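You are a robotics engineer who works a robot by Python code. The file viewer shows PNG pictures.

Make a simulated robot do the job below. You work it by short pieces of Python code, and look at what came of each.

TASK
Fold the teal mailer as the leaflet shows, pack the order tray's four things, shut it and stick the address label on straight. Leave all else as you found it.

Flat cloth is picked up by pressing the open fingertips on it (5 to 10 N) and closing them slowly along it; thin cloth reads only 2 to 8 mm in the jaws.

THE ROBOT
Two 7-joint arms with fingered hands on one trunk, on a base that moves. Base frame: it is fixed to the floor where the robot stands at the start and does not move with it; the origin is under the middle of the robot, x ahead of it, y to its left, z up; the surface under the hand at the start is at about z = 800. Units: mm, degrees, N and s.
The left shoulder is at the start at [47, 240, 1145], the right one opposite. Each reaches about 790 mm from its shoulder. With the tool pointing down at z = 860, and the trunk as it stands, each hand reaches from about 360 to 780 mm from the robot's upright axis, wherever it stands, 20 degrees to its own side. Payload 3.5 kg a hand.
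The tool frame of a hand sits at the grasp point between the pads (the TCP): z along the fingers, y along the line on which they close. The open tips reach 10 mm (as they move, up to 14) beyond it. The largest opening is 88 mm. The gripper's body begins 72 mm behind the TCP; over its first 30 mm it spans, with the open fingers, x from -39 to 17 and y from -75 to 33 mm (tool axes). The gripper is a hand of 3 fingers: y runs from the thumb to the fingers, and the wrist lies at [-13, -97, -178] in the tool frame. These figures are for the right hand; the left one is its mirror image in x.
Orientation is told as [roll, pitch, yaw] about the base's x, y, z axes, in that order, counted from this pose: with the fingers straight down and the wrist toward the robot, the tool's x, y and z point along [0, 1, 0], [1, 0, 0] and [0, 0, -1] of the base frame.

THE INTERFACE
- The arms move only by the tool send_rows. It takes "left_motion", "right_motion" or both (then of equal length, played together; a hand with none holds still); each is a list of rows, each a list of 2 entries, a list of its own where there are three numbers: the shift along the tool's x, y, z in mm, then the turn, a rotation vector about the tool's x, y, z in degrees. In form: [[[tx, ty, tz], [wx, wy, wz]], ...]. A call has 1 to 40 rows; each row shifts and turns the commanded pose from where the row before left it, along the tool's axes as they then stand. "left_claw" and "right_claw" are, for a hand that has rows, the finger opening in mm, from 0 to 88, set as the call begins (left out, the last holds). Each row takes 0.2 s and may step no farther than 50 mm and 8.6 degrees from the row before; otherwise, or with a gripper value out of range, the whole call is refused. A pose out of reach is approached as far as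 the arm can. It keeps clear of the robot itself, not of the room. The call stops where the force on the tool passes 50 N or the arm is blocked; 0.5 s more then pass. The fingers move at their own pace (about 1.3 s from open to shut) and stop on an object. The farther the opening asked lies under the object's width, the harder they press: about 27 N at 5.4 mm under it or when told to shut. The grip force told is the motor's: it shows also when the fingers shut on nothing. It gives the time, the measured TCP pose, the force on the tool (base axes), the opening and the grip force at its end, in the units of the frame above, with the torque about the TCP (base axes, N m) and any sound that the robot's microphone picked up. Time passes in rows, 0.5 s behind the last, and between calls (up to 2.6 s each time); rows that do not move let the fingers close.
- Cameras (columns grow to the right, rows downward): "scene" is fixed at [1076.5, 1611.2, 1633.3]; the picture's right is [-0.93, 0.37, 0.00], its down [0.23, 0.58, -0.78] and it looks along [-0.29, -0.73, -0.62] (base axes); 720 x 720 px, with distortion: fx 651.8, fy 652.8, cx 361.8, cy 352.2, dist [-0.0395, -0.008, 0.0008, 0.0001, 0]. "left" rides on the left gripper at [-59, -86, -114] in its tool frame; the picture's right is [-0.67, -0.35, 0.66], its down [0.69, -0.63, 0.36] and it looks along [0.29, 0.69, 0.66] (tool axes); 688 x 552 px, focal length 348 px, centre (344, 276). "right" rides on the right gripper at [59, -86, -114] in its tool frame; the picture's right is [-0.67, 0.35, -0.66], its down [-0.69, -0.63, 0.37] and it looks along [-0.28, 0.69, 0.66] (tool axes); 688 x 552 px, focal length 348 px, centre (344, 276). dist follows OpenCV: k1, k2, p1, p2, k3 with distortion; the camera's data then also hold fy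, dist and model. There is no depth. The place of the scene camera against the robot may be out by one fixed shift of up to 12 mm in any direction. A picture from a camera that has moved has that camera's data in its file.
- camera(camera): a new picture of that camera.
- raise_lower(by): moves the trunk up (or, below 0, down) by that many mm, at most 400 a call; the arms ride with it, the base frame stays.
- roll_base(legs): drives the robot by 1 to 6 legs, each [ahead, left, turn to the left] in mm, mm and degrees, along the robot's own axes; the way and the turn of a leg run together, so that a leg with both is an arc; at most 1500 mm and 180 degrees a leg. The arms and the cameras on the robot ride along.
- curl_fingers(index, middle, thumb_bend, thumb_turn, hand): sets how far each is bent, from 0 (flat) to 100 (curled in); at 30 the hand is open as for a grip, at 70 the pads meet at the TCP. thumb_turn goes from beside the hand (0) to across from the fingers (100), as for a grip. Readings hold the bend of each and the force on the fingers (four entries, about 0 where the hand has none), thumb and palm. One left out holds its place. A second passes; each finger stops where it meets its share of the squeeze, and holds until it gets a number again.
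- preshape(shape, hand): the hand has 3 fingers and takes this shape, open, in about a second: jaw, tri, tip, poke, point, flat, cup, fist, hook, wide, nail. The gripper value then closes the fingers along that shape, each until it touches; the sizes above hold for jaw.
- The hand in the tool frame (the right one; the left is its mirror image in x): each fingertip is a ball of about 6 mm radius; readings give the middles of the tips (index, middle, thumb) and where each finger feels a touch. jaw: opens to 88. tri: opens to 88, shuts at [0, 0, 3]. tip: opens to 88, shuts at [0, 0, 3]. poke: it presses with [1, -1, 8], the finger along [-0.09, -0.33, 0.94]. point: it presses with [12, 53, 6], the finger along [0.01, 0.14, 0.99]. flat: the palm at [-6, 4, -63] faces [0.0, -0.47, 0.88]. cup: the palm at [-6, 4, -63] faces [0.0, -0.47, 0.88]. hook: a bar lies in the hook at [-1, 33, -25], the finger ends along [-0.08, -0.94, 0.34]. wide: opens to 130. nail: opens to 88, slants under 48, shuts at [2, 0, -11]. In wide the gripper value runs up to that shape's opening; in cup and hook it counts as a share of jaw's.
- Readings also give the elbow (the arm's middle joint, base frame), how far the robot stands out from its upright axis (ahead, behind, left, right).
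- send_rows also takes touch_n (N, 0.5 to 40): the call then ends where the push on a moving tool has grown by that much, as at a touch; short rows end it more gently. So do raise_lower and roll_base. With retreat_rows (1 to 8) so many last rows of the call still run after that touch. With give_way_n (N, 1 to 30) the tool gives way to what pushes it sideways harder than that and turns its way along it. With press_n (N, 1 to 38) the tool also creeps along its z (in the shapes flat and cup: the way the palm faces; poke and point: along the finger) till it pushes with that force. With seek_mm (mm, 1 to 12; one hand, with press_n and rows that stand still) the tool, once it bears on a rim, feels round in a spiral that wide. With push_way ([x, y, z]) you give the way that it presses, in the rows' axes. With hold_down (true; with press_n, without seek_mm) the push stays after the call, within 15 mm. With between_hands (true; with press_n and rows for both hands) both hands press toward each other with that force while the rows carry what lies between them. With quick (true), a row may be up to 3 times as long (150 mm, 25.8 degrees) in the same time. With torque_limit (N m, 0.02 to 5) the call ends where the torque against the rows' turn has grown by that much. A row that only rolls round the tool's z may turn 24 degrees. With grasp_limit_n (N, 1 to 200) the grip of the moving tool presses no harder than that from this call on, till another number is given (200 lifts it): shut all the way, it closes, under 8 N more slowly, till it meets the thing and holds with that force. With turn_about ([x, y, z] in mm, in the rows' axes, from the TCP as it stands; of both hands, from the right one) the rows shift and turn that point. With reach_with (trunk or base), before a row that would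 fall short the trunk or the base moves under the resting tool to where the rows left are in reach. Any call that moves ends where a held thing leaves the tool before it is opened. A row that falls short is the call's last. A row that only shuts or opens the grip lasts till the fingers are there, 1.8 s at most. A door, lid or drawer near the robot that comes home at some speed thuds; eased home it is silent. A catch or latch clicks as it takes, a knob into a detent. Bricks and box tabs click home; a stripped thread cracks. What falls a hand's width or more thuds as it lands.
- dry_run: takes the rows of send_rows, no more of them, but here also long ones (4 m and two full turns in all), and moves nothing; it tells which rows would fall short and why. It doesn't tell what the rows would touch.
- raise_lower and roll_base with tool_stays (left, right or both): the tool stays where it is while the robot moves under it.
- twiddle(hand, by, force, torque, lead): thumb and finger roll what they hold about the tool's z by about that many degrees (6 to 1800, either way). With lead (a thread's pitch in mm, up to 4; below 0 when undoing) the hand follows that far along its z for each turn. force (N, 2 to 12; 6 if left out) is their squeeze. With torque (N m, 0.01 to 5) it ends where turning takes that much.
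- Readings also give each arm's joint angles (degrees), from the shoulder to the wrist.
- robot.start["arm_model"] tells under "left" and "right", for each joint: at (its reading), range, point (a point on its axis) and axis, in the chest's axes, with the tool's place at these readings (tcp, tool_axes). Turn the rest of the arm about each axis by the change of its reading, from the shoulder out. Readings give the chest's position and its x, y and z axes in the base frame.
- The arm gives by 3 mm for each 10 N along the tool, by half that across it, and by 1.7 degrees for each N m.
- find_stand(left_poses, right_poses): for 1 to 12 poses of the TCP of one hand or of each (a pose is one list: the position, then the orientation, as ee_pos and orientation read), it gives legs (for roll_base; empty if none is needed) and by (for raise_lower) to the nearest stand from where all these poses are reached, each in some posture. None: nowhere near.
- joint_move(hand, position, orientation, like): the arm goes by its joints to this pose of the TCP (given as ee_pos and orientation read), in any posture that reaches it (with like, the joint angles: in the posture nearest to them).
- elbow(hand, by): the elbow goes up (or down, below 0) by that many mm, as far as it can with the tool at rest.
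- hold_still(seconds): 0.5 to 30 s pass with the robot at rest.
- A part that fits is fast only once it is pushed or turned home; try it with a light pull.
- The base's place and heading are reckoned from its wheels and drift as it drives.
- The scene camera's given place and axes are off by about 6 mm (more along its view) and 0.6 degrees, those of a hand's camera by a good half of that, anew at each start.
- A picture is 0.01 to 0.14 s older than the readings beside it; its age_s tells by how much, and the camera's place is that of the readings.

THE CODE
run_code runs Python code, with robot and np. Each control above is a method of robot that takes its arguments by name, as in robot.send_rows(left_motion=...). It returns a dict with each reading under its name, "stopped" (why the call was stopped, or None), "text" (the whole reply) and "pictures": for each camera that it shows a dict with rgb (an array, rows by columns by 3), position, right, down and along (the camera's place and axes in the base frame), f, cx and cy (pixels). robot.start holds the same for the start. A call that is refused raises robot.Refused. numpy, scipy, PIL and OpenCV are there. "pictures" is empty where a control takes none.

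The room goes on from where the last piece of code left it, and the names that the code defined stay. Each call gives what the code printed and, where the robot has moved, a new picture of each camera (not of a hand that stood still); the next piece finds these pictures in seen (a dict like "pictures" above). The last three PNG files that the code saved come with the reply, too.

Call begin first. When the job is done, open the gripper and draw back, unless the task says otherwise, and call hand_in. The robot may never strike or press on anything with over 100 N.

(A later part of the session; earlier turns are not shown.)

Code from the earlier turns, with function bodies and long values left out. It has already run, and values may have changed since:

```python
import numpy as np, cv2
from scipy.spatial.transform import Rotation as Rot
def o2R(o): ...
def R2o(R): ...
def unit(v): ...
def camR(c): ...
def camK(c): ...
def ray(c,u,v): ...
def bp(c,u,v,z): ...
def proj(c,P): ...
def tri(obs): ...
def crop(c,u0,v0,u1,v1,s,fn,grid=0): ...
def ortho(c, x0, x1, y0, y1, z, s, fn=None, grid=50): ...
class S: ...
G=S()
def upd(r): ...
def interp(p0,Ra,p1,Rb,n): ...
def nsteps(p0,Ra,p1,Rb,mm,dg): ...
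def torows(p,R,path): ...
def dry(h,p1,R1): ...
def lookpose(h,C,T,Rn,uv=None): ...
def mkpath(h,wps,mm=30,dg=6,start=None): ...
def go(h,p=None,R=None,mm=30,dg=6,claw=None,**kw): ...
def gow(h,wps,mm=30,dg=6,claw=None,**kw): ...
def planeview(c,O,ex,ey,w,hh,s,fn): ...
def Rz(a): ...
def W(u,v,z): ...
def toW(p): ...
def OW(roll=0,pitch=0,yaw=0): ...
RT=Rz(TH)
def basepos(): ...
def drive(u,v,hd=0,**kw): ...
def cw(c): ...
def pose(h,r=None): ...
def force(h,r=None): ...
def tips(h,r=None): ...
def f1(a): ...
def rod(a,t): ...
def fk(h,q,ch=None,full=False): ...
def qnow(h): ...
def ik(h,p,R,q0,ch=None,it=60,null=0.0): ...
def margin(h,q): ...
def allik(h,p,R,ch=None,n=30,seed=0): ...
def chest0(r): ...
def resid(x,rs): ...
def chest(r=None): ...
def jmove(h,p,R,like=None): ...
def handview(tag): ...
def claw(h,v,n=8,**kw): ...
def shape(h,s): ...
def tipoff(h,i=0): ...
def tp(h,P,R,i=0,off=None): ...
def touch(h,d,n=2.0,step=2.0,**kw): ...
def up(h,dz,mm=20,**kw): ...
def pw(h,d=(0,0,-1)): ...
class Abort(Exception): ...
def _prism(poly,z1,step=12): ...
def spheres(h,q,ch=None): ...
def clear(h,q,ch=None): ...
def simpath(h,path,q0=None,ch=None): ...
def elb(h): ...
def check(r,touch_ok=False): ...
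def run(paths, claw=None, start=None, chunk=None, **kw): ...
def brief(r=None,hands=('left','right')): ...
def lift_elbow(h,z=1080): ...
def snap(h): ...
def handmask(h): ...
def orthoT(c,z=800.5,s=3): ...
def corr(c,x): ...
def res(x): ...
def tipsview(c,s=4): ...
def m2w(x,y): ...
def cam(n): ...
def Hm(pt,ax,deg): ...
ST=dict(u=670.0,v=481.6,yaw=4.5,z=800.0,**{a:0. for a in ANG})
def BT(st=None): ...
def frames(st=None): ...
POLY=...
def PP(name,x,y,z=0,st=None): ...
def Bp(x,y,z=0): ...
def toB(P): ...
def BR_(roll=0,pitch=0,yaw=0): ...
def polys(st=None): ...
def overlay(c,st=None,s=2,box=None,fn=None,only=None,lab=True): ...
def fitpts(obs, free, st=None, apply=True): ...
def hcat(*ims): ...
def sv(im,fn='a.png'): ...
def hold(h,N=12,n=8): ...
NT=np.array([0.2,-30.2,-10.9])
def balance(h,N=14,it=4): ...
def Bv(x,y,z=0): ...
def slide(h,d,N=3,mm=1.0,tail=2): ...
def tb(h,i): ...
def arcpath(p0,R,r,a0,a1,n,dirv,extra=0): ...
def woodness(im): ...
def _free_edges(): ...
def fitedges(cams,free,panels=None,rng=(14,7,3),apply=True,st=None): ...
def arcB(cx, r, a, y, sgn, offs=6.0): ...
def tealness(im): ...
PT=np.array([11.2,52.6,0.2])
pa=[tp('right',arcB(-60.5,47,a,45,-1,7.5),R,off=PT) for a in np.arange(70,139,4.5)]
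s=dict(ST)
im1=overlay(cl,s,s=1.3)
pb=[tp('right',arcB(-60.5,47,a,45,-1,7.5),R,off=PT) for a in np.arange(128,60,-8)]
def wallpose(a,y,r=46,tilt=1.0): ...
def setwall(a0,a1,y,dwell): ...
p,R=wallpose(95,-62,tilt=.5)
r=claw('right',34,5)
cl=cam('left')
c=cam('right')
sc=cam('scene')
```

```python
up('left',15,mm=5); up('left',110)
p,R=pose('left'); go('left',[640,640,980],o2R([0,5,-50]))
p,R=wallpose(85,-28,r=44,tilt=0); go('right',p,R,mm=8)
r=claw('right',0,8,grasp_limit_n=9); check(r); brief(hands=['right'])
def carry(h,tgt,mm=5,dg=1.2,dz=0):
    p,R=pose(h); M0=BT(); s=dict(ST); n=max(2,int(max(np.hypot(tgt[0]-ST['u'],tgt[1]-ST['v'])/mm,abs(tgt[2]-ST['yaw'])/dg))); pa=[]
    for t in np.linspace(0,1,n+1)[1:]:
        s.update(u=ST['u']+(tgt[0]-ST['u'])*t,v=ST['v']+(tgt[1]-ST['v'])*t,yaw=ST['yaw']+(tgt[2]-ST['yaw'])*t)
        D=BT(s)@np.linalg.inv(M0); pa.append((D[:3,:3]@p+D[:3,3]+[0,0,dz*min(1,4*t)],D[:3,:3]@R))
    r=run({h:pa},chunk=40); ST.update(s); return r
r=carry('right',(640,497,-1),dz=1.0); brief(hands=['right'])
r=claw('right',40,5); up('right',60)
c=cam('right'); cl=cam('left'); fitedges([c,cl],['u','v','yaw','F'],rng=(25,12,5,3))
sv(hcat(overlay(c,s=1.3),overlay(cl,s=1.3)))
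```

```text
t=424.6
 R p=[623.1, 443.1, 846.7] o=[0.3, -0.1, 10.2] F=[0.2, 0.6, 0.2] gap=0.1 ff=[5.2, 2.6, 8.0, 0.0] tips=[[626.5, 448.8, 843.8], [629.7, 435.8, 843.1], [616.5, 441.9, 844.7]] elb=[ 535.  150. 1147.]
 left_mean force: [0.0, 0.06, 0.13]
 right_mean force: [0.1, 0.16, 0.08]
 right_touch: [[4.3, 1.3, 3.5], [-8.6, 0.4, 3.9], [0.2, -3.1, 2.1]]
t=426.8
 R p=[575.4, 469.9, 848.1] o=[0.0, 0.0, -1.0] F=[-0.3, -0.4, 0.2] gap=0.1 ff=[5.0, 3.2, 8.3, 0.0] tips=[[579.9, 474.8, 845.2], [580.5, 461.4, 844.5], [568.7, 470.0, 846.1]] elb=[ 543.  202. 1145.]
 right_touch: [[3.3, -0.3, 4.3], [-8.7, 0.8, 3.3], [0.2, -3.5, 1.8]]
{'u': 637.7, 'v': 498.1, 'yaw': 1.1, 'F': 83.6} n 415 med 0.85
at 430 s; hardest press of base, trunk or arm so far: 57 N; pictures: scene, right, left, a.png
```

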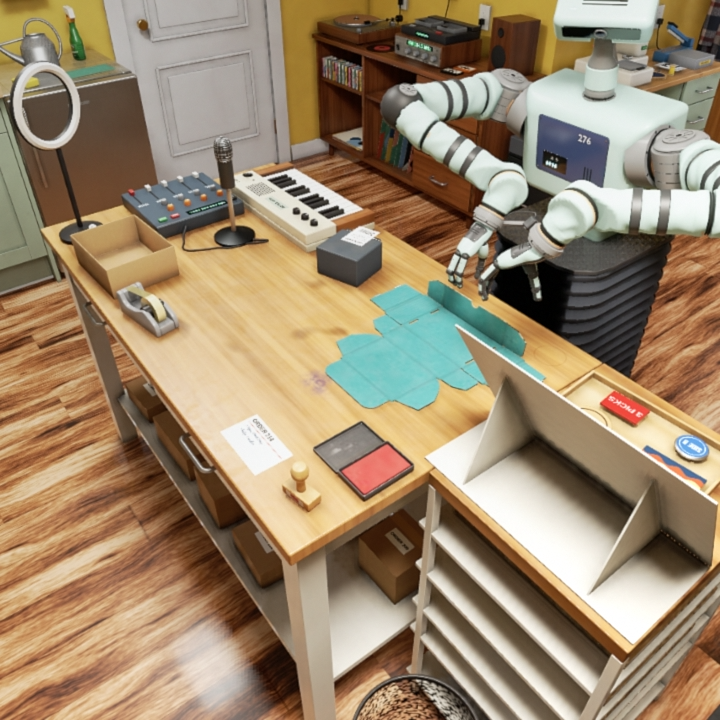

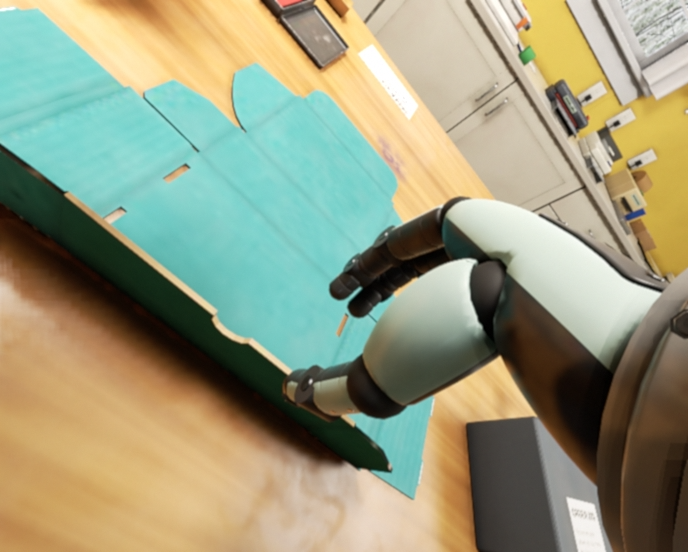

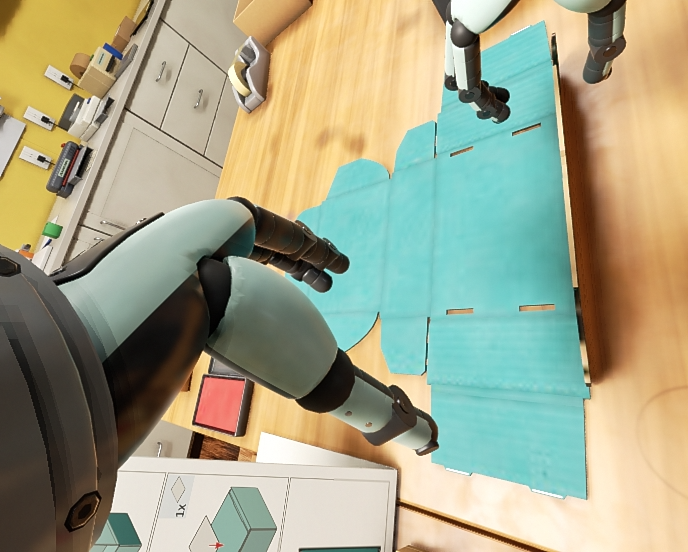

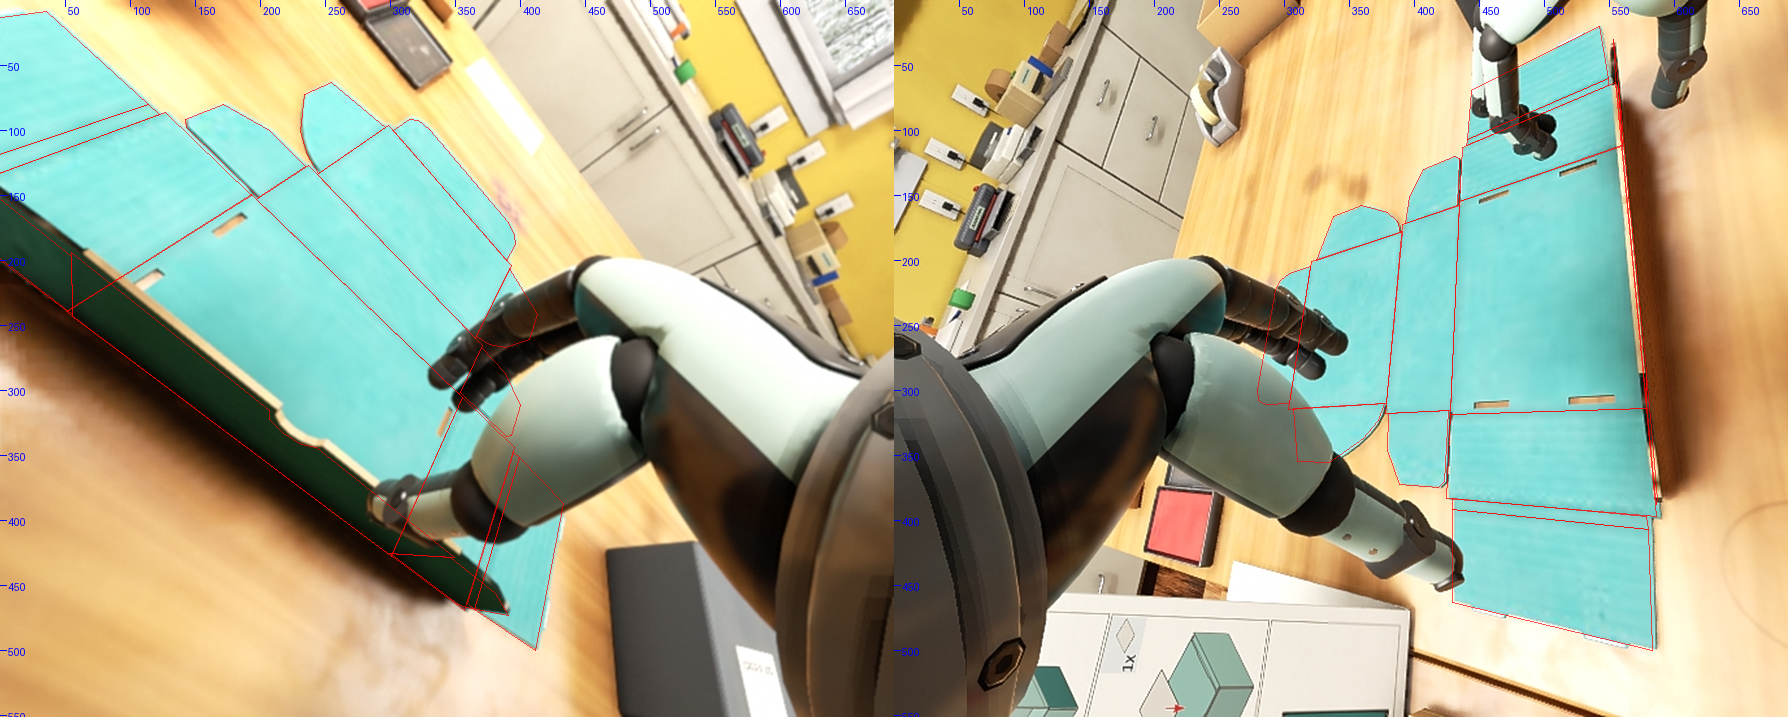

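```python
lib10 = r'''
from matplotlib.path import Path as MPath
'''
lib10 = r'''
SK={
'jaw88':dict(i=[(35,-33),(42,-13),(49,2)],m=[(49,-38),(50,-14),(50,3)],t=[(2,-38,-46),(0,-49,-19),(0,-51,1)]),
'jaw0':dict(i=[(10,-32),(4,-12),(6,3)],m=[(23,-27),(12,-8),(6,3)],t=[(2,-26,-42),(0,-14,-17),(0,-7,3)]),
'nail':dict(i=[(46,-39),(38,-19),(30,-10)],m=[(23,-28),(0,-29),(-3,-39)],t=[(2,-40,-47),(0,-52,-21),(0,-31,-11)]),
'poke':dict(i=[(12,-30),(6,-11),(4,3)],m=[(25,-28),(2,-26),(-3,-36)],t=[(6,-38,-44),(9,-19,-24),(10,2,-32)]),
'point':dict(i=[(43,-36),(50,-15),(53,0)],m=[(20,-28),(-4,-30),(-6,-46)],t=[(10,-17,-50),(14,10,-29),(15,28,-23)]),
'flat':dict(i=[(52,-43),(68,-29),(80,-19)],m=[(55,-40),(70,-22),(82,-9)],t=[(22,2,-62),(30,29,-48),(35,46,-39)])}
IX={'jaw88':5,'jaw0':5,'nail':0.5,'poke':1,'point':11.3,'flat':10}
def skel(shape):
    if shape.startswith('jaw'):
        g=float(shape[3:])/88; A,B_=SK['jaw0'],SK['jaw88']
        return {k:np.array(A[k])*(1-g)+np.array(B_[k])*g for k in A},5
    return {k:np.array(v,float) for k,v in SK[shape].items()},IX[shape]
def handpts(h,shape,p,R):
    sk,ix=skel(shape); out=[]
    def cap(nm,a,b,r0,r1,n):
        for t in np.linspace(0,1,n): out.append((nm,np.array(a,float)*(1-t)+np.array(b,float)*t,r0*(1-t)+r1*t))
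    for nm,x0,x1,k in (('idx',7,ix,'i'),('mid',-9,-9,'m')):
        J=[(x0,22,-70)]+[(x0+(x1-x0)*f,y,z) for f,(y,z) in zip((.55,.8,1),sk[k])]
        cap(nm+'P',J[0],J[1],8,7.5,5); cap(nm+'M',J[1],J[2],7,6.5,3); cap(nm+'D',J[2],J[3],6,5.5,3)
    J=[(5,-28,-80)]+[tuple(a) for a in sk['t']]
    cap('thB',J[0],J[1],15,10,4); cap('thM',J[1],J[2],8,7.5,4); cap('thD',J[2],J[3],6.5,5.5,3)
    for x in (-11,7): cap('palm',(x,-50,-101),(x,14,-73),13,10,6)
    for a in np.linspace(0,2*np.pi,10,endpoint=False):
        e=np.array([np.cos(a),0.8*np.sin(a),-0.6*np.sin(a)])
        for cc in ((-10,-62,-114),(-11,-74,-132)): out.append(('flange',np.array(cc)+e*28,11))
    out+=[('wrist',np.array([-13,-97,-178.]),50),('cam',np.array([62,-93,-121.]),24)]
    s=np.array([1 if h=='right' else -1,1,1])
    return [n for n,_,_ in out],np.array([p+R@(c*s) for _,c,_ in out]),np.array([r for _,_,r in out])
def polydist(P2,poly):
    poly=np.array(poly,float); d=np.full(len(P2),1e9); ins=np.zeros(len(P2),bool)
    for i in range(len(poly)):
        a,b=poly[i],poly[(i+1)%len(poly)]; t=np.clip((P2-a)@(b-a)/((b-a)@(b-a)),0,1)
        d=np.minimum(d,np.linalg.norm(P2-a-t[:,None]*(b-a),axis=1))
        ins^=((a[1]>P2[:,1])!=(b[1]>P2[:,1]))&(P2[:,0]<(b[0]-a[0])*(P2[:,1]-a[1])/(b[1]-a[1]+1e-12)+a[0])
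    return np.where(ins,0,d)
def boxclear(h,shape,p,R,st=None,lim=6):
    nm,C,r=handpts(h,shape,p,R); T=frames(st); out=[]
    for k,poly in POLY.items():
        Q=(C-T[k][:3,3])@T[k][:3,:3]; d=np.hypot(polydist(Q[:,:2],poly),Q[:,2])-r-1.1
        seen_=set()
        for j in np.argsort(d):
            if d[j]>lim: break
            if nm[j] in seen_: continue
            seen_.add(nm[j]); out.append('%s-%s:%.0f%s'%(nm[j],k,d[j],'i' if Q[j,2]>0 else 'o'))
    d=C[:,2]-r-799.5; j=np.argmin(d)
    if d[j]<lim: out.append('%s-table:%.0f'%(nm[j],d[j]))
    return ' '.join(out)
def handhand(shL,poseL,shR,poseR):
    a,A,ra=handpts('left',shL,*poseL); b,B_,rb=handpts('right',shR,*poseR)
    D=np.linalg.norm(A[:,None]-B_[None],axis=2)-ra[:,None]-rb[None]; i,j=np.unravel_index(D.argmin(),D.shape)
    return '%s/%s:%.0f'%(a[i],b[j],D[i,j])
def S_(**k):
    s=dict(ST); s.update(k); return s
def rotB(ax,deg): return Rot.from_rotvec(np.radians(deg)*unit(Bv(*ax))).as_matrix()
'''
open('lib10.py','w').write(lib10); exec(lib10)
holdL=(Bp(5,28,11),BR_(0,-1.2,-85))
q=qnow('right')
print(simpath('right',mkpath('right',[tp('right',Bp(131,-112,60),BR_(0,-15,60),off=NT)])))
for yw in (60,75):
  q=qnow('right')
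  for th in (0,15,30,45,60,75,90):
    st=S_(B=th); rho=max(0,th-35)*0.85
    R=rotB((0,-1,0),rho)@BR_(0,-15,yw)
    P=PP('lid',137,-100,-6.5,st) if th else Bp(131,-112,6.5)
    p,_=tp('right',P,R,off=NT); q,a,b=ik('right',p,R,q)
    print(yw,th,np.round(q),round(a),clear('right',q),boxclear('right','nail',p,R,st),'|',boxclear('left','jaw80',*holdL,st),handhand('jaw80',holdL,'nail',(p,R)))
```

```text
{'clear': (90, 'wrist', 'printer'), 'err': 0.2, 'margin': 7, 'elbow_z': 1143, 'q': array([ 109.,   28., -140.,   68.,   59.,   28.,   48.])}
60 0 [  95.   30. -124.   61.   33.   21.   61.] 0 (46, 'fore', 'printer') thD-dR:2i thD-table:1 | thD-base:2i midD-base:2i idxD-base:3i thD-table:4 midP/cam:118
60 15 [  96.   28. -125.   59.   34.   22.   63.] 0 (59, 'fore', 'printer') idxD-lid:-6i idxM-lid:3i midM-lid:5i midD-lid:6i thM-eBR:5i thD-eBR:6i thD-dR:-2o midM-dR:5i thM-dR:5i midD-dR:6i | thD-base:2i midD-base:2i idxD-base:3i thD-table:4 midP/cam:110
60 30 [  99.   31. -124.   65.   34.   19.   64.] 0 (72, 'fore', 'printer') idxM-lid:-7i idxD-lid:-7i midP-lid:-5i midM-lid:-4i midD-lid:-2i thD-dR:-4o midM-dR:-2i midD-dR:-2i thM-dR:4i | thD-base:2i midD-base:2i idxD-base:3i thD-table:4 midP/cam:118
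60 45 [  92.   40. -108.   78.   37.    3.   51.] 0 (73, 'fore', 'printer') midP-lid:-8o midM-lid:-7i midD-lid:-5i idxM-lid:-3o idxD-lid:-3o idxP-lid:5i midM-dR:-6i midD-dR:-5i thD-dR:-4o thM-dR:3i | thD-base:2i midD-base:2i idxD-base:3i thD-table:4 midP/palm:116
60 60 [ 74.  46. -82.  90.  26. -15.  42.] 0 (72, 'fore', 'printer') midM-lid:-7o midD-lid:-6i midP-lid:-6o idxM-lid:-5i idxD-lid:-1o idxP-lid:2i midM-dR:-7i midD-dR:-7i thD-dR:-5o thM-dR:3i | thD-base:2i midD-base:2i idxD-base:3i thD-table:4 midP/idxP:100
60 75 [ 58.  45. -66.  99.  10. -22.  39.] 0 (53, 'fore', 'printer') idxM-lid:-7i midM-lid:-7o midD-lid:-6o midP-lid:-4i idxD-lid:0o idxP-lid:0i midM-dR:-7o midD-dR:-6o thD-dR:-5o thM-dR:3i | thD-base:2i midD-base:2i idxD-base:3i thD-table:4 midP/idxP:81
60 90 [ 45.  42. -56. 105.  -9. -22.  35.] 0 (33, 'fore', 'printer') idxM-lid:-7o midP-lid:-6i midM-lid:-6o midD-lid:-5o idxP-lid:-2i idxD-lid:2o cam-eFR:-3i midM-dR:-6o midD-dR:-5o thD-dR:-5o thM-dR:3i | thD-base:2i midD-base:2i idxD-base:3i thD-table:4 midP/idxP:64
75 0 [  95.   23. -134.   48.   26.   45.   55.] 0 (53, 'fore', 'printer') thD-dR:2i thD-table:1 | thD-base:2i midD-base:2i idxD-base:3i thD-table:4 midP/idxP:115
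75 15 [  96.   21. -134.   46.   25.   46.   58.] 0 (66, 'fore', 'printer') idxD-lid:-3i thD-dR:-3o thM-dR:4o | thD-base:2i midD-base:2i idxD-base:3i thD-table:4 midP/idxP:117
75 30 [ 100.   24. -134.   53.   27.   43.   57.] 0 (77, 'fore', 'printer') idxD-lid:-5o midM-lid:0i idxM-lid:0i midP-lid:1i midD-lid:1i thD-dR:-3o midM-dR:1i midD-dR:2i thM-dR:2i | thD-base:2i midD-base:2i idxD-base:3i thD-table:4 midP/idxM:115
75 45 [ 101.   33. -125.   69.   33.   27.   46.] 0 (78, 'fore', 'printer') idxD-lid:-6i midP-lid:-3i midM-lid:-3i idxM-lid:-3i midD-lid:-2i thD-dR:-4o midM-dR:-1i midD-dR:-1i thM-dR:2i | thD-base:2i midD-base:2i idxD-base:3i thD-table:4 midP/idxP:103
75 60 [  91.   44. -105.   84.   37.    6.   28.] 0 (76, 'wrist', 'printer') idxD-lid:-7o midP-lid:-5i midM-lid:-4i idxM-lid:-4i midD-lid:-3i thD-dR:-4o midM-dR:-2i midD-dR:-2i thM-dR:1i | thD-base:2i midD-base:2i idxD-base:3i thD-table:4 midP/idxP:84
75 75 [ 72.  49. -80.  96.  30. -10.  16.] 0 (71, 'fore', 'printer') midP-lid:-6i idxD-lid:-6o midM-lid:-6i idxM-lid:-5i midD-lid:-4i thD-dR:-4o midM-dR:-3i midD-dR:-2i thM-dR:1i | thD-base:2i midD-base:2i idxD-base:3i thD-table:4 midP/idxP:65
75 90 [ 55.  47. -65. 104.  15. -17.  10.] 0 (47, 'fore', 'printer') midP-lid:-7i midM-lid:-7i idxM-lid:-6i midD-lid:-6i idxD-lid:-5i thD-dR:-4o midM-dR:-3i midD-dR:-3i thM-dR:1i | thD-base:2i midD-base:2i idxD-base:3i thD-table:4 midP/idxP:48
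at 430 s; hardest press of base, trunk or arm so far: 57 N; pictures: none, as the robot has not moved
```

```python
for yw in (50,62):
  q=qnow('right')
  for th in (0,15,30,45,55,65):
    st=S_(B=th)
    R=rotB((0,-1,0),th)@BR_(0,-15,yw)
    P=PP('lid',131,-112,0,st)
    p,_=tp('right',P+[0,0,6*(th==0)],R,off=NT); q,a,b=ik('right',p,R,q)
    print(yw,th,np.round(q),round(a),clear('right',q),boxclear('right','nail',p,R,st),'|',handhand('jaw80',holdL,'nail',(p,R)))
def set_holder(h,bx,by,yaw,N=22,gap=80,zpre=75,roll=0):
    R=rotB((0,-1,0),roll)@BR_(0,-1.3,yaw)
    if G.last[h+'_shape']!='jaw': shape(h,'jaw')
    claw(h,gap,3,grasp_limit_n=200)
    print(boxclear(h,'jaw%d'%gap,Bp(bx,by,11),R))
    gow(h,[(Bp(bx,by,zpre)-R[:,2]*30,R),(Bp(bx,by,20),R)],mm=20)
    r=touch(h,[0,0,-14],n=2.5,step=1.5); hold(h,N,6); balance(h,N); brief(hands=[h])
gow('right',[([600,360,960],BR_(0,0,10)),([700,330,960],BR_(0,-10,35))])
set_holder('left',5,28,-85)
shape('right','nail'); claw('right',46)
```

```text
50 0 [  91.   34. -114.   67.   34.    4.   67.] 0 (46, 'fore', 'printer') thM-eBR:4i thD-eBR:5i thD-dR:2i thD-table:1 | midP/cam:101
50 15 [ 72.  40. -83.  79.  20. -14.  55.] 0 (37, 'fore', 'printer') thM-eBR:-1i thD-eBR:0i thD-dR:-1o | midP/cam:96
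50 30 [ 55.  39. -63.  87.  -0. -19.  50.] 0 (22, 'fore', 'printer') thM-eBR:-1i thD-eBR:0i thD-dR:-1o | midP/cam:97
50 45 [ 41.  33. -48.  92. -24. -15.  46.] 0 (8, 'fore', 'printer') thM-eBR:-1i thD-eBR:0i thD-dR:-1o | midP/palm:88
50 55 [ 31.  26. -37.  93. -43.  -6.  40.] 0 (0, 'cam', 'table') cam-eFR:5i thM-eBR:-1i thD-eBR:0i cam-oR:-1i cam-sR:2i cam-iR:6i thD-dR:-1o cam-table:0 | midP/palm:80
50 65 [ 21.  12. -22.  92. -61.  13.  27.] 0 (-16, 'cam', 'table') cam-eFR:0i thM-eBR:-1i thD-eBR:0i cam-oR:-18i cam-sR:-11i cam-iR:-4i thD-dR:-1o cam-table:-16 | midP/idxP:73
62 0 [  95.   29. -125.   60.   33.   24.   60.] 0 (46, 'fore', 'printer') thD-dR:2i thD-table:1 | midP/cam:122
62 15 [ 82.  40. -98.  74.  35.   3.  37.] 0 (34, 'fore', 'printer') thM-eBR:4i thD-eBR:5i thD-dR:-1o | midP/palm:109
62 30 [ 63.  42. -71.  85.  22.  -9.  24.] 0 (29, 'fore', 'printer') thM-eBR:4i thD-eBR:5i thD-dR:-1o | midP/palm:95
62 45 [ 47.  38. -54.  91.   4. -10.  16.] 0 (10, 'fore', 'printer') thM-eBR:4i thD-eBR:5i thD-dR:-1o | midP/idxP:82
62 55 [ 38.  34. -46.  94.  -7.  -6.   9.] 0 (4, 'fore', 'printer') thM-eBR:4i thD-eBR:5i cam-sR:5i cam-iR:5i thD-dR:-1o | midP/idxP:72
62 65 [ 30.  28. -38.  94. -19.   2.   0.] 0 (-9, 'cam', 'table') thM-eBR:4i thD-eBR:5i cam-oR:-8i cam-sR:-10i cam-iR:-11i thD-dR:-1o cam-table:-9 | midP/idxP:62
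thD-base:2i midD-base:2i idxD-base:3i thD-table:4
-0.05116279069767439 [0.1, 11.7, 0.0, 0.0, 10.3, 0.0]
t=444.5
 L p=[643.7, 529.1, 811.2] o=[0.5, -1.5, -83.9] F=[-1.5, 4.2, 21.4] gap=76.3 ff=[0.1, 11.7, 10.3, 0.0] tips=[[643.6, 482.6, 809.7], [657.5, 483.7, 809.5], [639.5, 576.0, 807.5]] elb=[ 479.  853. 1068.]
 left_mean force: [-2.47, 4.19, 21.96]
 left_still pressing with: 22
 left_touch: [None, [6.8, 48.3, 8.7], [-2.8, -52.6, 7.2]]
 right_mean force: [0.19, -0.04, -0.15]
at 449 s; hardest press of base, trunk or arm so far: 57 N; pictures: scene, right, left
```

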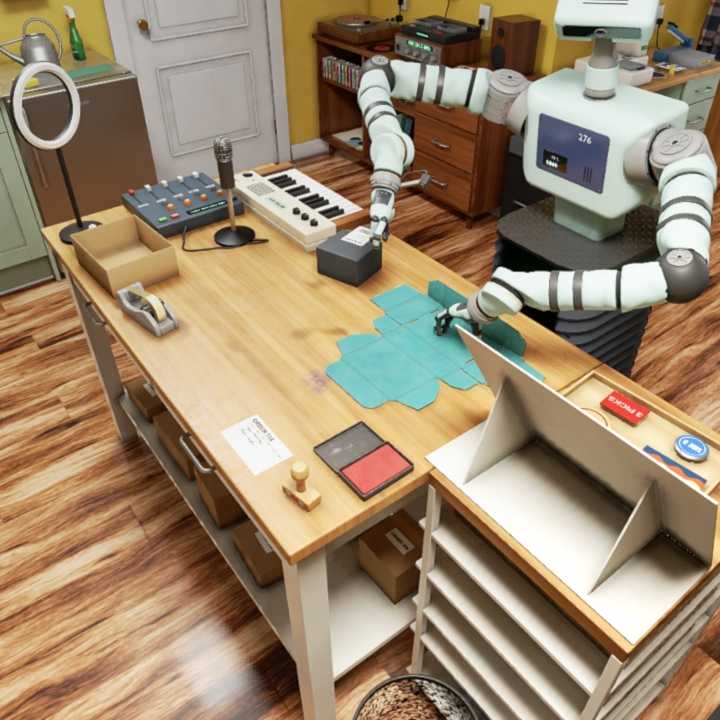

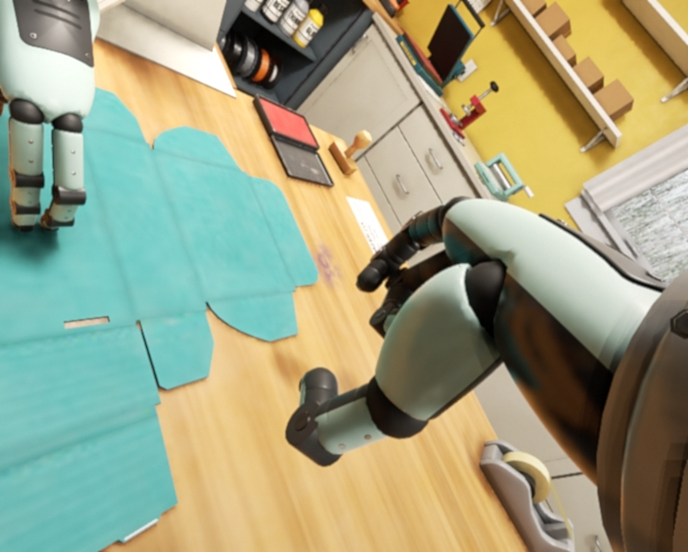

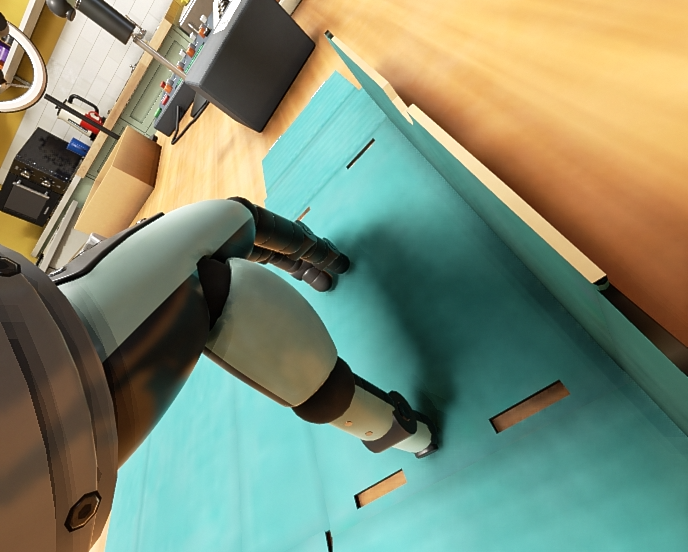

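```python
G.minclear=0
yw=57; dv=np.array([np.cos(np.radians(yw)),np.sin(np.radians(yw)),0]); E0=np.array([139.,-113.2,0])
R=BR_(0,-15,yw)
c=cam('right'); cl=cam('left'); fitedges([c],['u','v','yaw'],rng=(10,5,3))
gow('right',[tp('right',Bp(*(E0-13*dv+[0,0,70])),R,off=NT),tp('right',Bp(*(E0-13*dv+[0,0,13])),R,off=NT)],mm=15); print(qnow('right'),clear('right',qnow('right')))
r=touch('right',[0,0,-10],n=1.5,step=1.0)
r=run({'right':[pose('right')]*4},press_n=2,push_way=pw('right')); print(tb('right',2),r.get('right_mean force'),r.get('right_touch'))
c=cam('right'); fitedges([c],['u','v','yaw'],rng=(10,5,3),apply=False)
sv(overlay(c,s=2,box=(0,100,500,552)))
```

```text
{'u': 634.4, 'v': 497.0, 'yaw': 1.5} n 167 med 0.42
[ 71.1  36.1 -74.7  63.9 115.1 -28.5 -30.7] (37, 'fore', 'printer')
[134.0, -122.4, 7.1] [-0.35, 0.29, 1.65] [None, None, [-2.7, -33.1, -4.7]]
{'u': 638.0, 'v': 495.9, 'yaw': 1.5} n 99 med 0.24
at 457 s; hardest press of base, trunk or arm so far: 57 N; pictures: scene, right, a.png
```

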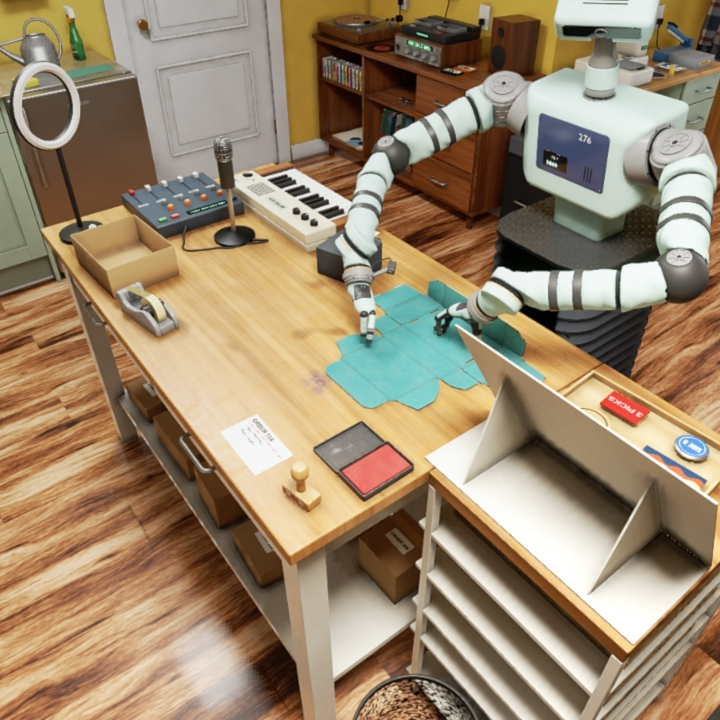

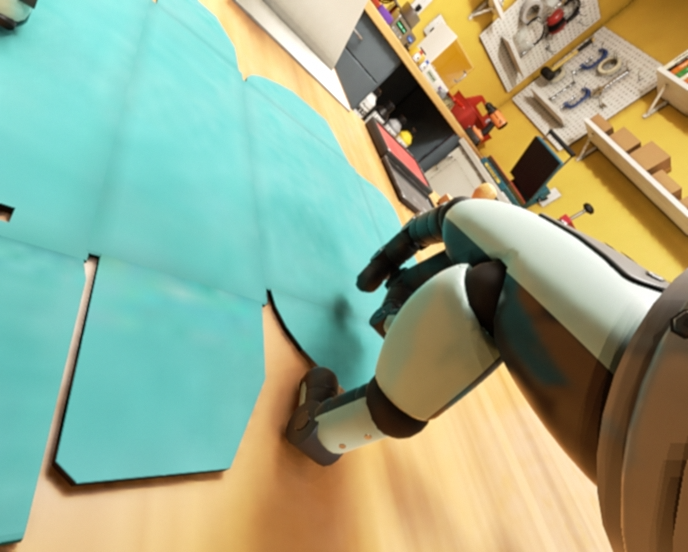

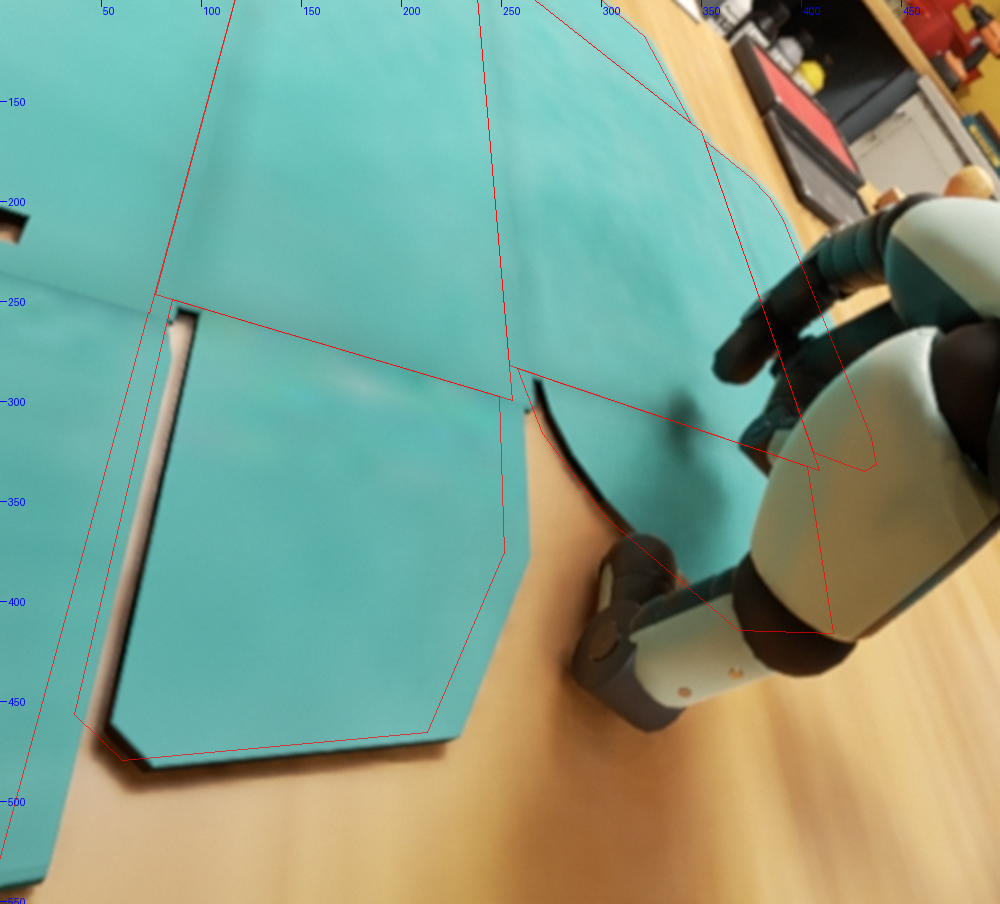

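```python
ST.update(u=638.0,v=495.9,yaw=1.5)
R=BR_(0,-9,yw)
go('right',*tp('right',Bp(*(E0-13*dv+[0,0,10])),R,off=NT),mm=2,dg=2)
r=touch('right',[0,0,-8],n=1.5,step=1.0)
r=run({'right':[pose('right')]*3},press_n=2,push_way=pw('right')); print(tb('right',2),r.get('right_mean force'),r.get('right_touch'))
def tipc(h,off=None):
    p,R=pose(h); return toB(p+R@(NT if off is None else off))
s=(E0-tipc('right'))@dv; print(s)
r=slide('right',Bv(*(dv*(s-5.5))),N=2); print(f1(tipc('right')),(E0-tipc('right'))@dv,f1(RT.T@r['right_mean force']),r.get('right_touch'))
for k in range(4):
    if -(RT.T@r['right_mean force'])@Bv(*dv)>3.3: break
    r=slide('right',Bv(*(dv*1.5)),N=2); print(f1(tipc('right')),(E0-tipc('right'))@dv,f1(RT.T@r['right_mean force']),r.get('right_touch'))
P0,Rr0=pose('right')
def about(p,R,pt,ax,deg,frac=1.0,off=None):
    Q=rotB(ax,deg); c=Bp(*pt); off=np.zeros(3) if off is None else off
    t=c+Q@(p+R@off-c); R2=rotB(ax,deg*frac)@R; return t-R2@off,R2
pa=[about(P0+Bv(*dv)*min(2.5,0.25*a),Rr0,(60.5,0,0),(0,-1,0),a,0.85,NT) for a in np.arange(1,13,1.)]
r=run({'right':pa+[pa[-1]]*2},chunk=40); brief(hands=['right'])
c=cam('right'); sv(hcat(overlay(c,S_(B=10),s=1.5),overlay(cam('scene'),S_(B=10),s=3.5,box=(300,250,520,430))))
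```

```text
[132.7, -123.1, 7.2] [0.4, -0.71, 1.66] [None, None, [-3.1, -26.3, -4.0]]
13.251492541980724
[135.5, -119.7, 8.0] 7.316377988181558 [-1.8, -2.3, 1.9] [None, None, [-2.2, -27.3, -4.5]]
[135.0, -116.6, 6.0] 5.010737537697975 [-2.6, -4.4, 1.9] [None, None, [-3.1, -25.6, -4.7]]
t=466.6
 R p=[793.3, 410.4, 818.0] o=[-8.6, -14.3, 60.2] F=[-0.3, 0.7, -0.4] gap=45.6 ff=[0.1, 0.1, 0.0, 0.0] tips=[[804.6, 433.9, 835.4], [787.7, 398.2, 856.0], [776.8, 384.7, 821.1]] elb=[ 517.  116. 1077.]
 left_mean force: [0.61, 3.09, 21.28]
 left_still pressing with: 22
 left_touch: [None, [7.0, 47.6, 9.1], [-4.3, -51.8, 6.4]]
 right_mean force: [-0.13, 0.22, 0.21]
at 467 s; hardest press of base, trunk or arm so far: 57 N; pictures: scene, right, a.png
```

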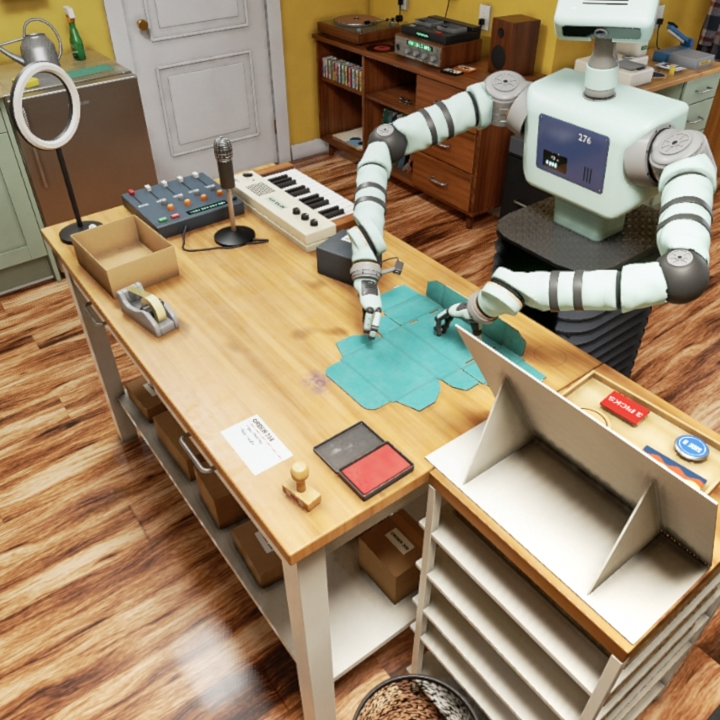

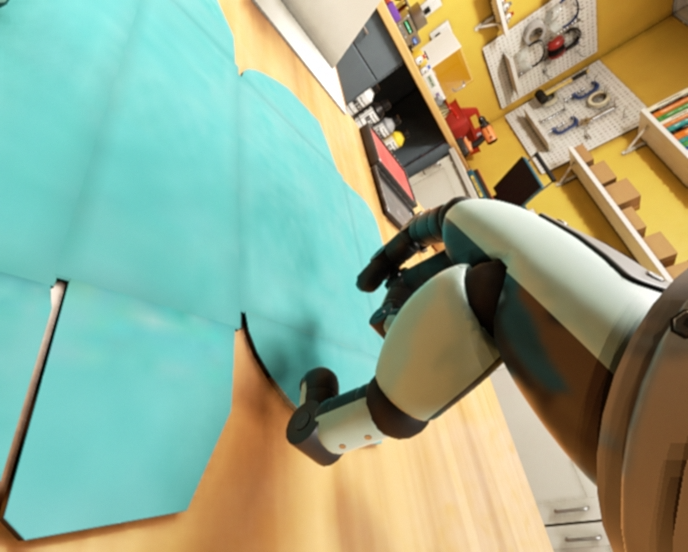

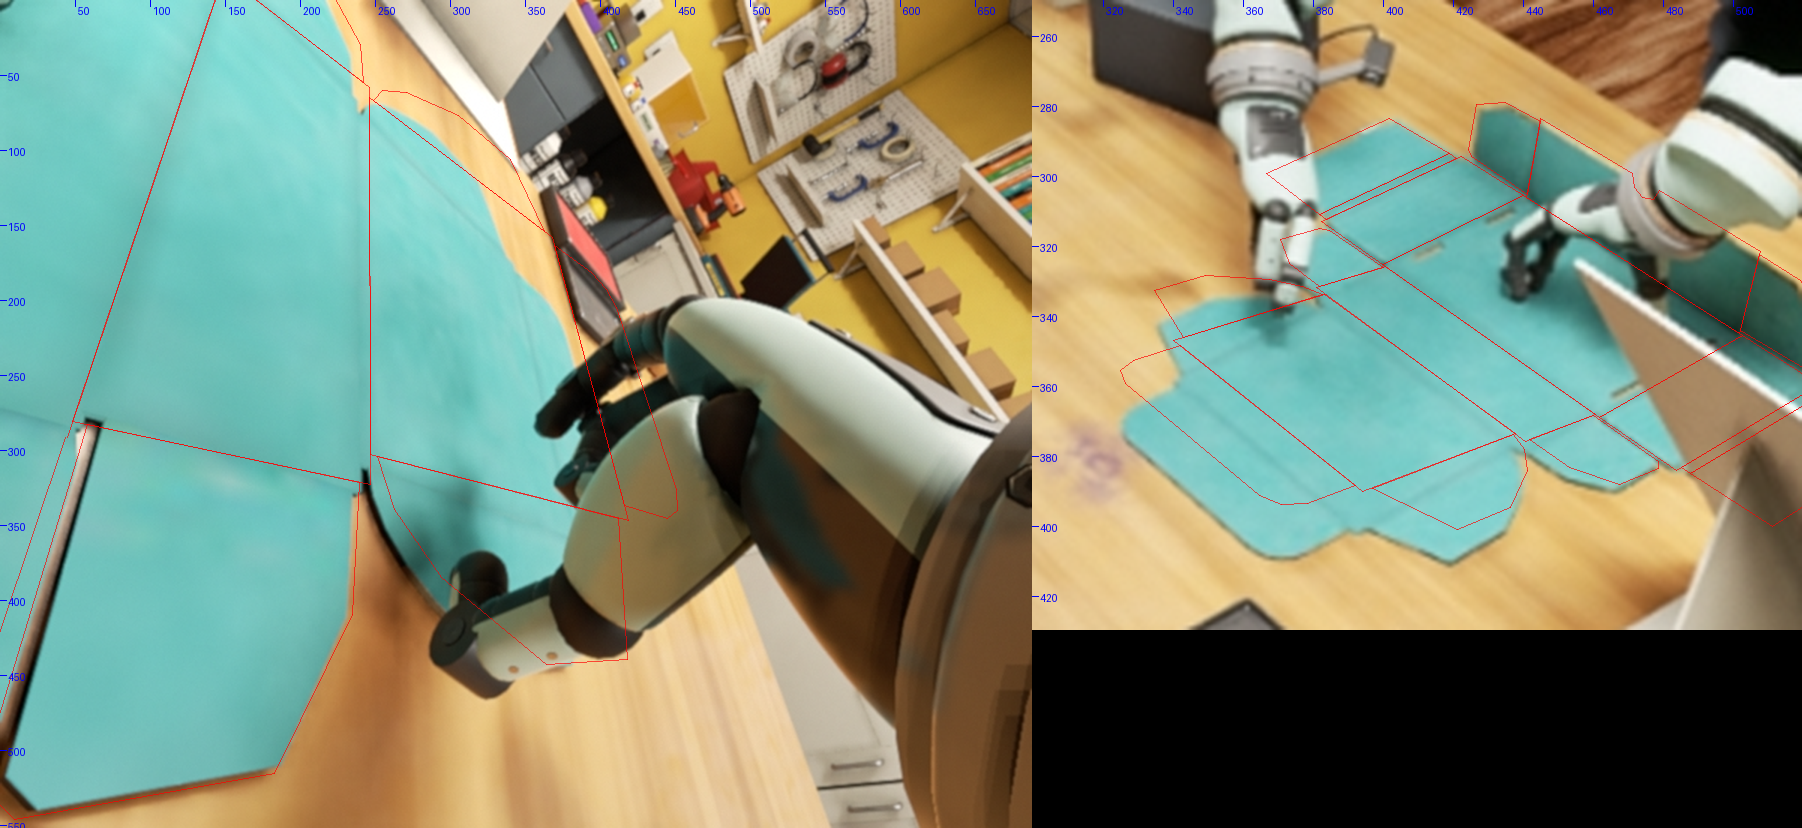

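```python
R=BR_(0,-11,yw)
gow('right',[tp('right',Bp(*(E0-13*dv+[0,0,20])),R,off=NT),tp('right',Bp(*(E0-13*dv+[0,0,10])),R,off=NT)],mm=5,dg=3)
r=touch('right',[0,0,-8],n=1.5,step=1.0)
c=cam('right'); fitedges([c],['u','v','yaw'],rng=(10,5,3)); im0=overlay(c,s=4,box=(220,270,400,460),only=[])
def rep(r,h='right'):
    print(f1(tipc(h)),'d=%.1f'%((E0-tipc(h))@dv),'F',f1(Rz(-ST['yaw'])@RT.T@r[h+'_mean force']),r.get(h+'_touch'))
s=(E0-tipc('right'))@dv
r=slide('right',Bv(*(dv*(s-6.5))),N=4); rep(r)
for k in range(4):
    r=slide('right',Bv(*(dv*1.3)),N=4); rep(r)
    if -(RT.T@r['right_mean force'])@Bv(*dv)>7.5: break
c=cam('right'); sv(hcat(im0,overlay(c,s=4,box=(220,270,400,460),only=[])))
```

```text
{'u': 639.0, 'v': 496.2, 'yaw': 2.3} n 103 med 0.7
[133.5, -118.4, 6.0] d=7.3 F [-2.5, -3.4, 4.1] [None, None, [-2.3, -27.8, -4.9]]
[135.2, -118.1, 6.8] d=6.2 F [-4.1, -5.2, 3.9] [None, None, [-2.8, -27.3, -4.9]]
[136.3, -117.3, 5.8] d=4.9 F [-2.7, -5.6, 3.6] [None, None, [-2.0, -28.3, -5.1]]
[136.2, -116.2, 6.2] d=4.0 F [-3.0, -6.5, 4.1] [None, None, [-1.7, -28.2, -5.1]]
[138.2, -116.8, 6.9] d=3.5 F [-2.7, -7.2, 4.0] [None, None, [-2.4, -26.6, -5.2]]
at 478 s; hardest press of base, trunk or arm so far: 57 N; pictures: scene, right, a.png
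```

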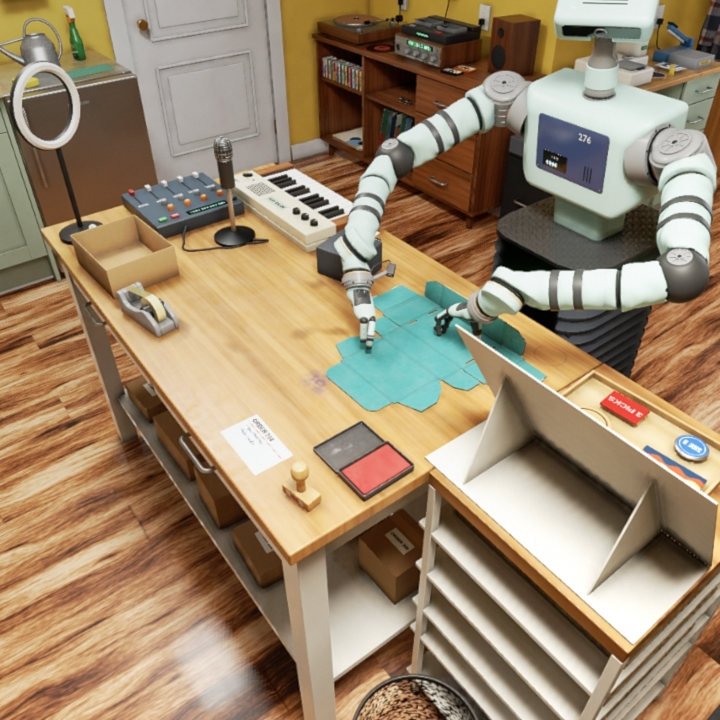

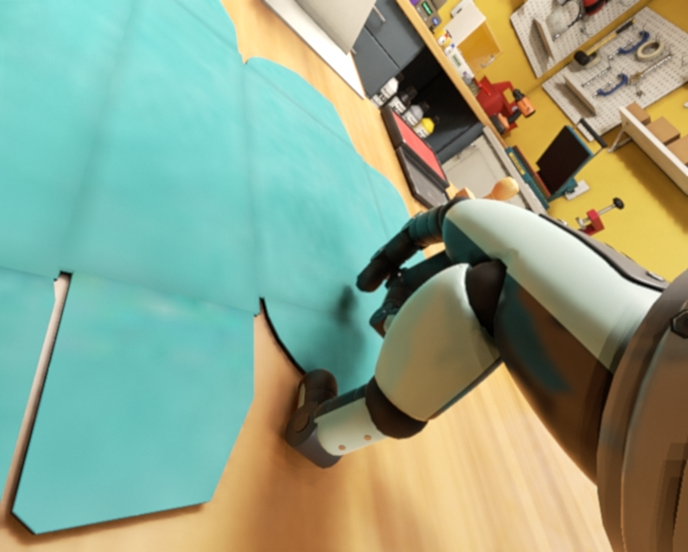

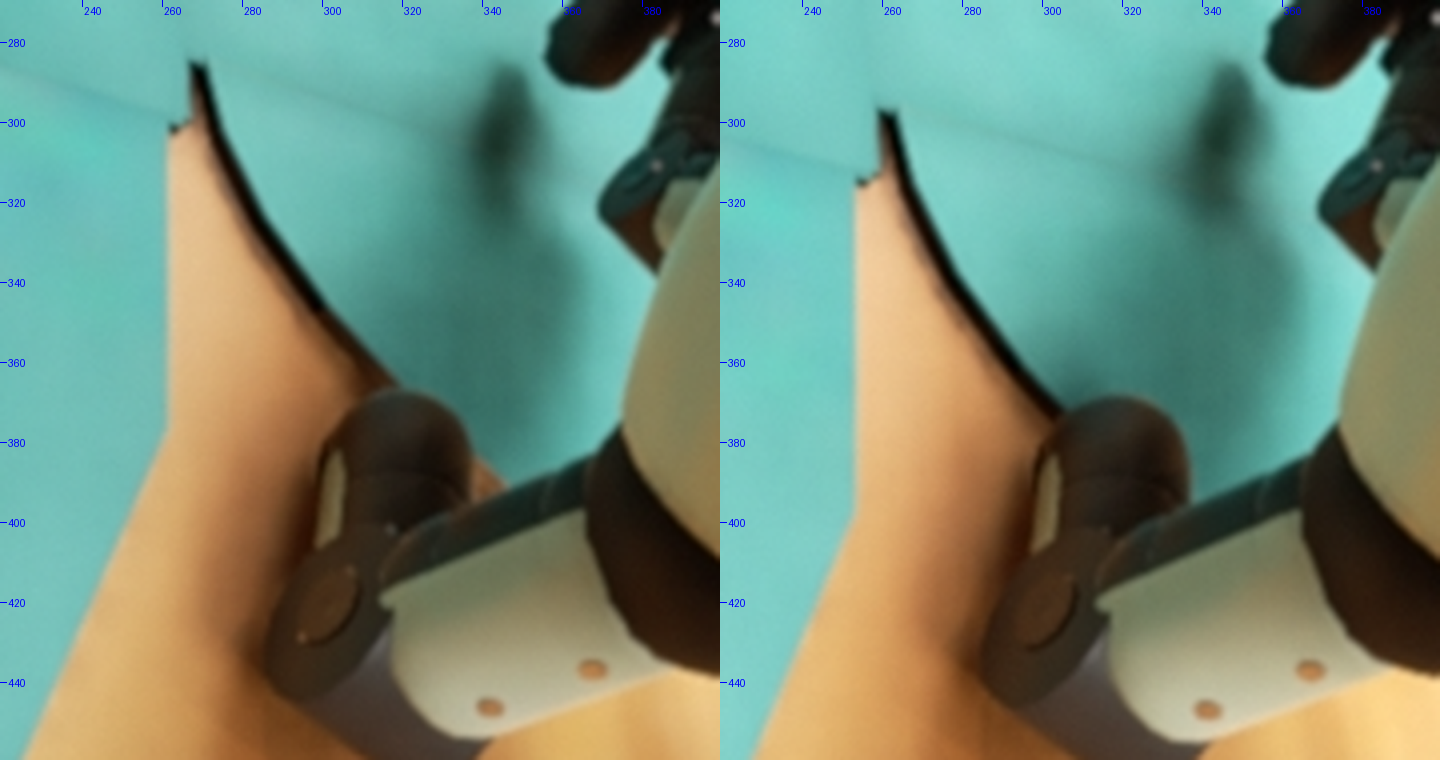

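```python
NE=np.array([0,-26.2,-4.5])
P0,Rr0=pose('right'); e0=P0+Rr0@NE
pa=[]
for k in range(1,21):
    dz=0.8*k; dp=min(20,1.6*k)
    R2=Rr0@Rot.from_rotvec(np.radians([-dp,0,0])).as_matrix()
    e=e0+Bv(*dv)*min(2.0,0.25*k)
    p2=e-R2@NE
    pa.append(about(p2,R2,(60.5,0,0),(0,-1,0),np.degrees(dz/76),0.8,NE))
print(f1(R2o(pa[-1][1])),f1(R2o(Rr0)),simpath('right',pa),boxclear('right','nail',*pa[-1],S_(B=10)))
r=run({'right':pa+[pa[-1]]*2},chunk=40); brief(hands=['right'])
c=cam('right'); sv(hcat(overlay(c,S_(B=10),s=1.5),overlay(cam('scene'),S_(B=10),s=3.5,box=(300,250,520,430))))
```

```text
[-10.4, -35.9, 64.5] [-0.4, -11.0, 58.8] {'clear': (-12, 'fore', 'printer'), 'err': 0.0, 'margin': 42, 'elbow_z': 968, 'q': array([ 52.,  31., -47.,  68., 120., -25., -68.])} thD-dR:2i
Traceback (most recent call last):
  File "code61", line 12, in <module>
    r=run({'right':pa+[pa[-1]]*2},chunk=40); brief(hands=['right'])
Abort: right predicted clearance {'clear': (-12, 'fore', 'printer'), 'err': 0.2, 'margin': 42, 'elbow_z': 969, 'q': array([ 52.,  31., -47.,  68., 121., -25., -68.])} now (48, 'fore', 'printer')
at 478 s; hardest press of base, trunk or arm so far: 57 N; pictures: none, as the robot has not moved
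```

```python
print(qnow('right'),elb('right'))
for mx,fr in ((9,0.5),(6,0.4),(4,0.3)):
    pa=[]
    for k in range(1,21):
        dz=0.8*k; dp=min(mx,1.2*k)
        R2=Rr0@Rot.from_rotvec(np.radians([-dp,0,0])).as_matrix()
        e=e0+Bv(*dv)*min(2.5,0.3*k)
        pa.append(about(e-R2@NE,R2,(60.5,0,0),(0,-1,0),np.degrees(dz/76),fr,NE))
    s=simpath('right',pa); print(mx,s,boxclear('right','nail',*pa[-1],S_(B=10)))
    if s['clear'][0]>=26: break
r=run({'right':pa+[pa[-1]]*2},chunk=40); brief(hands=['right'])
c=cam('right'); sv(hcat(overlay(c,S_(B=10),s=1.5),overlay(cam('scene'),S_(B=10),s=3.5,box=(300,250,520,430))))
```

```text
[ 72.8  30.7 -73.7  56.  114.9 -34.4 -29.8] [ 513.  144. 1050.]
9 {'clear': (27, 'fore', 'printer'), 'err': 0.2, 'margin': 49, 'elbow_z': 1024, 'q': array([ 66.,  36., -68.,  67., 111., -22., -40.])} thD-dR:3i
t=482.7
 R p=[796.1, 417.8, 823.1] o=[-5.8, -23.7, 60.7] F=[-0.1, 0.1, 0.4] gap=46.0 ff=[0.1, 0.1, 0.0, 0.0] tips=[[806.1, 438.4, 844.6], [789.4, 399.4, 858.3], [780.0, 391.3, 821.9]] elb=[ 494.  110. 1027.]
 left_mean force: [-0.53, 1.7, 23.02]
 left_still pressing with: 22
 left_touch: [None, [7.0, 47.0, 9.6], [-3.7, -51.5, 7.3]]
 right_mean force: [0.18, -0.27, 0.36]
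at 483 s; hardest press of base, trunk or arm so far: 57 N; pictures: scene, right, a.png
```

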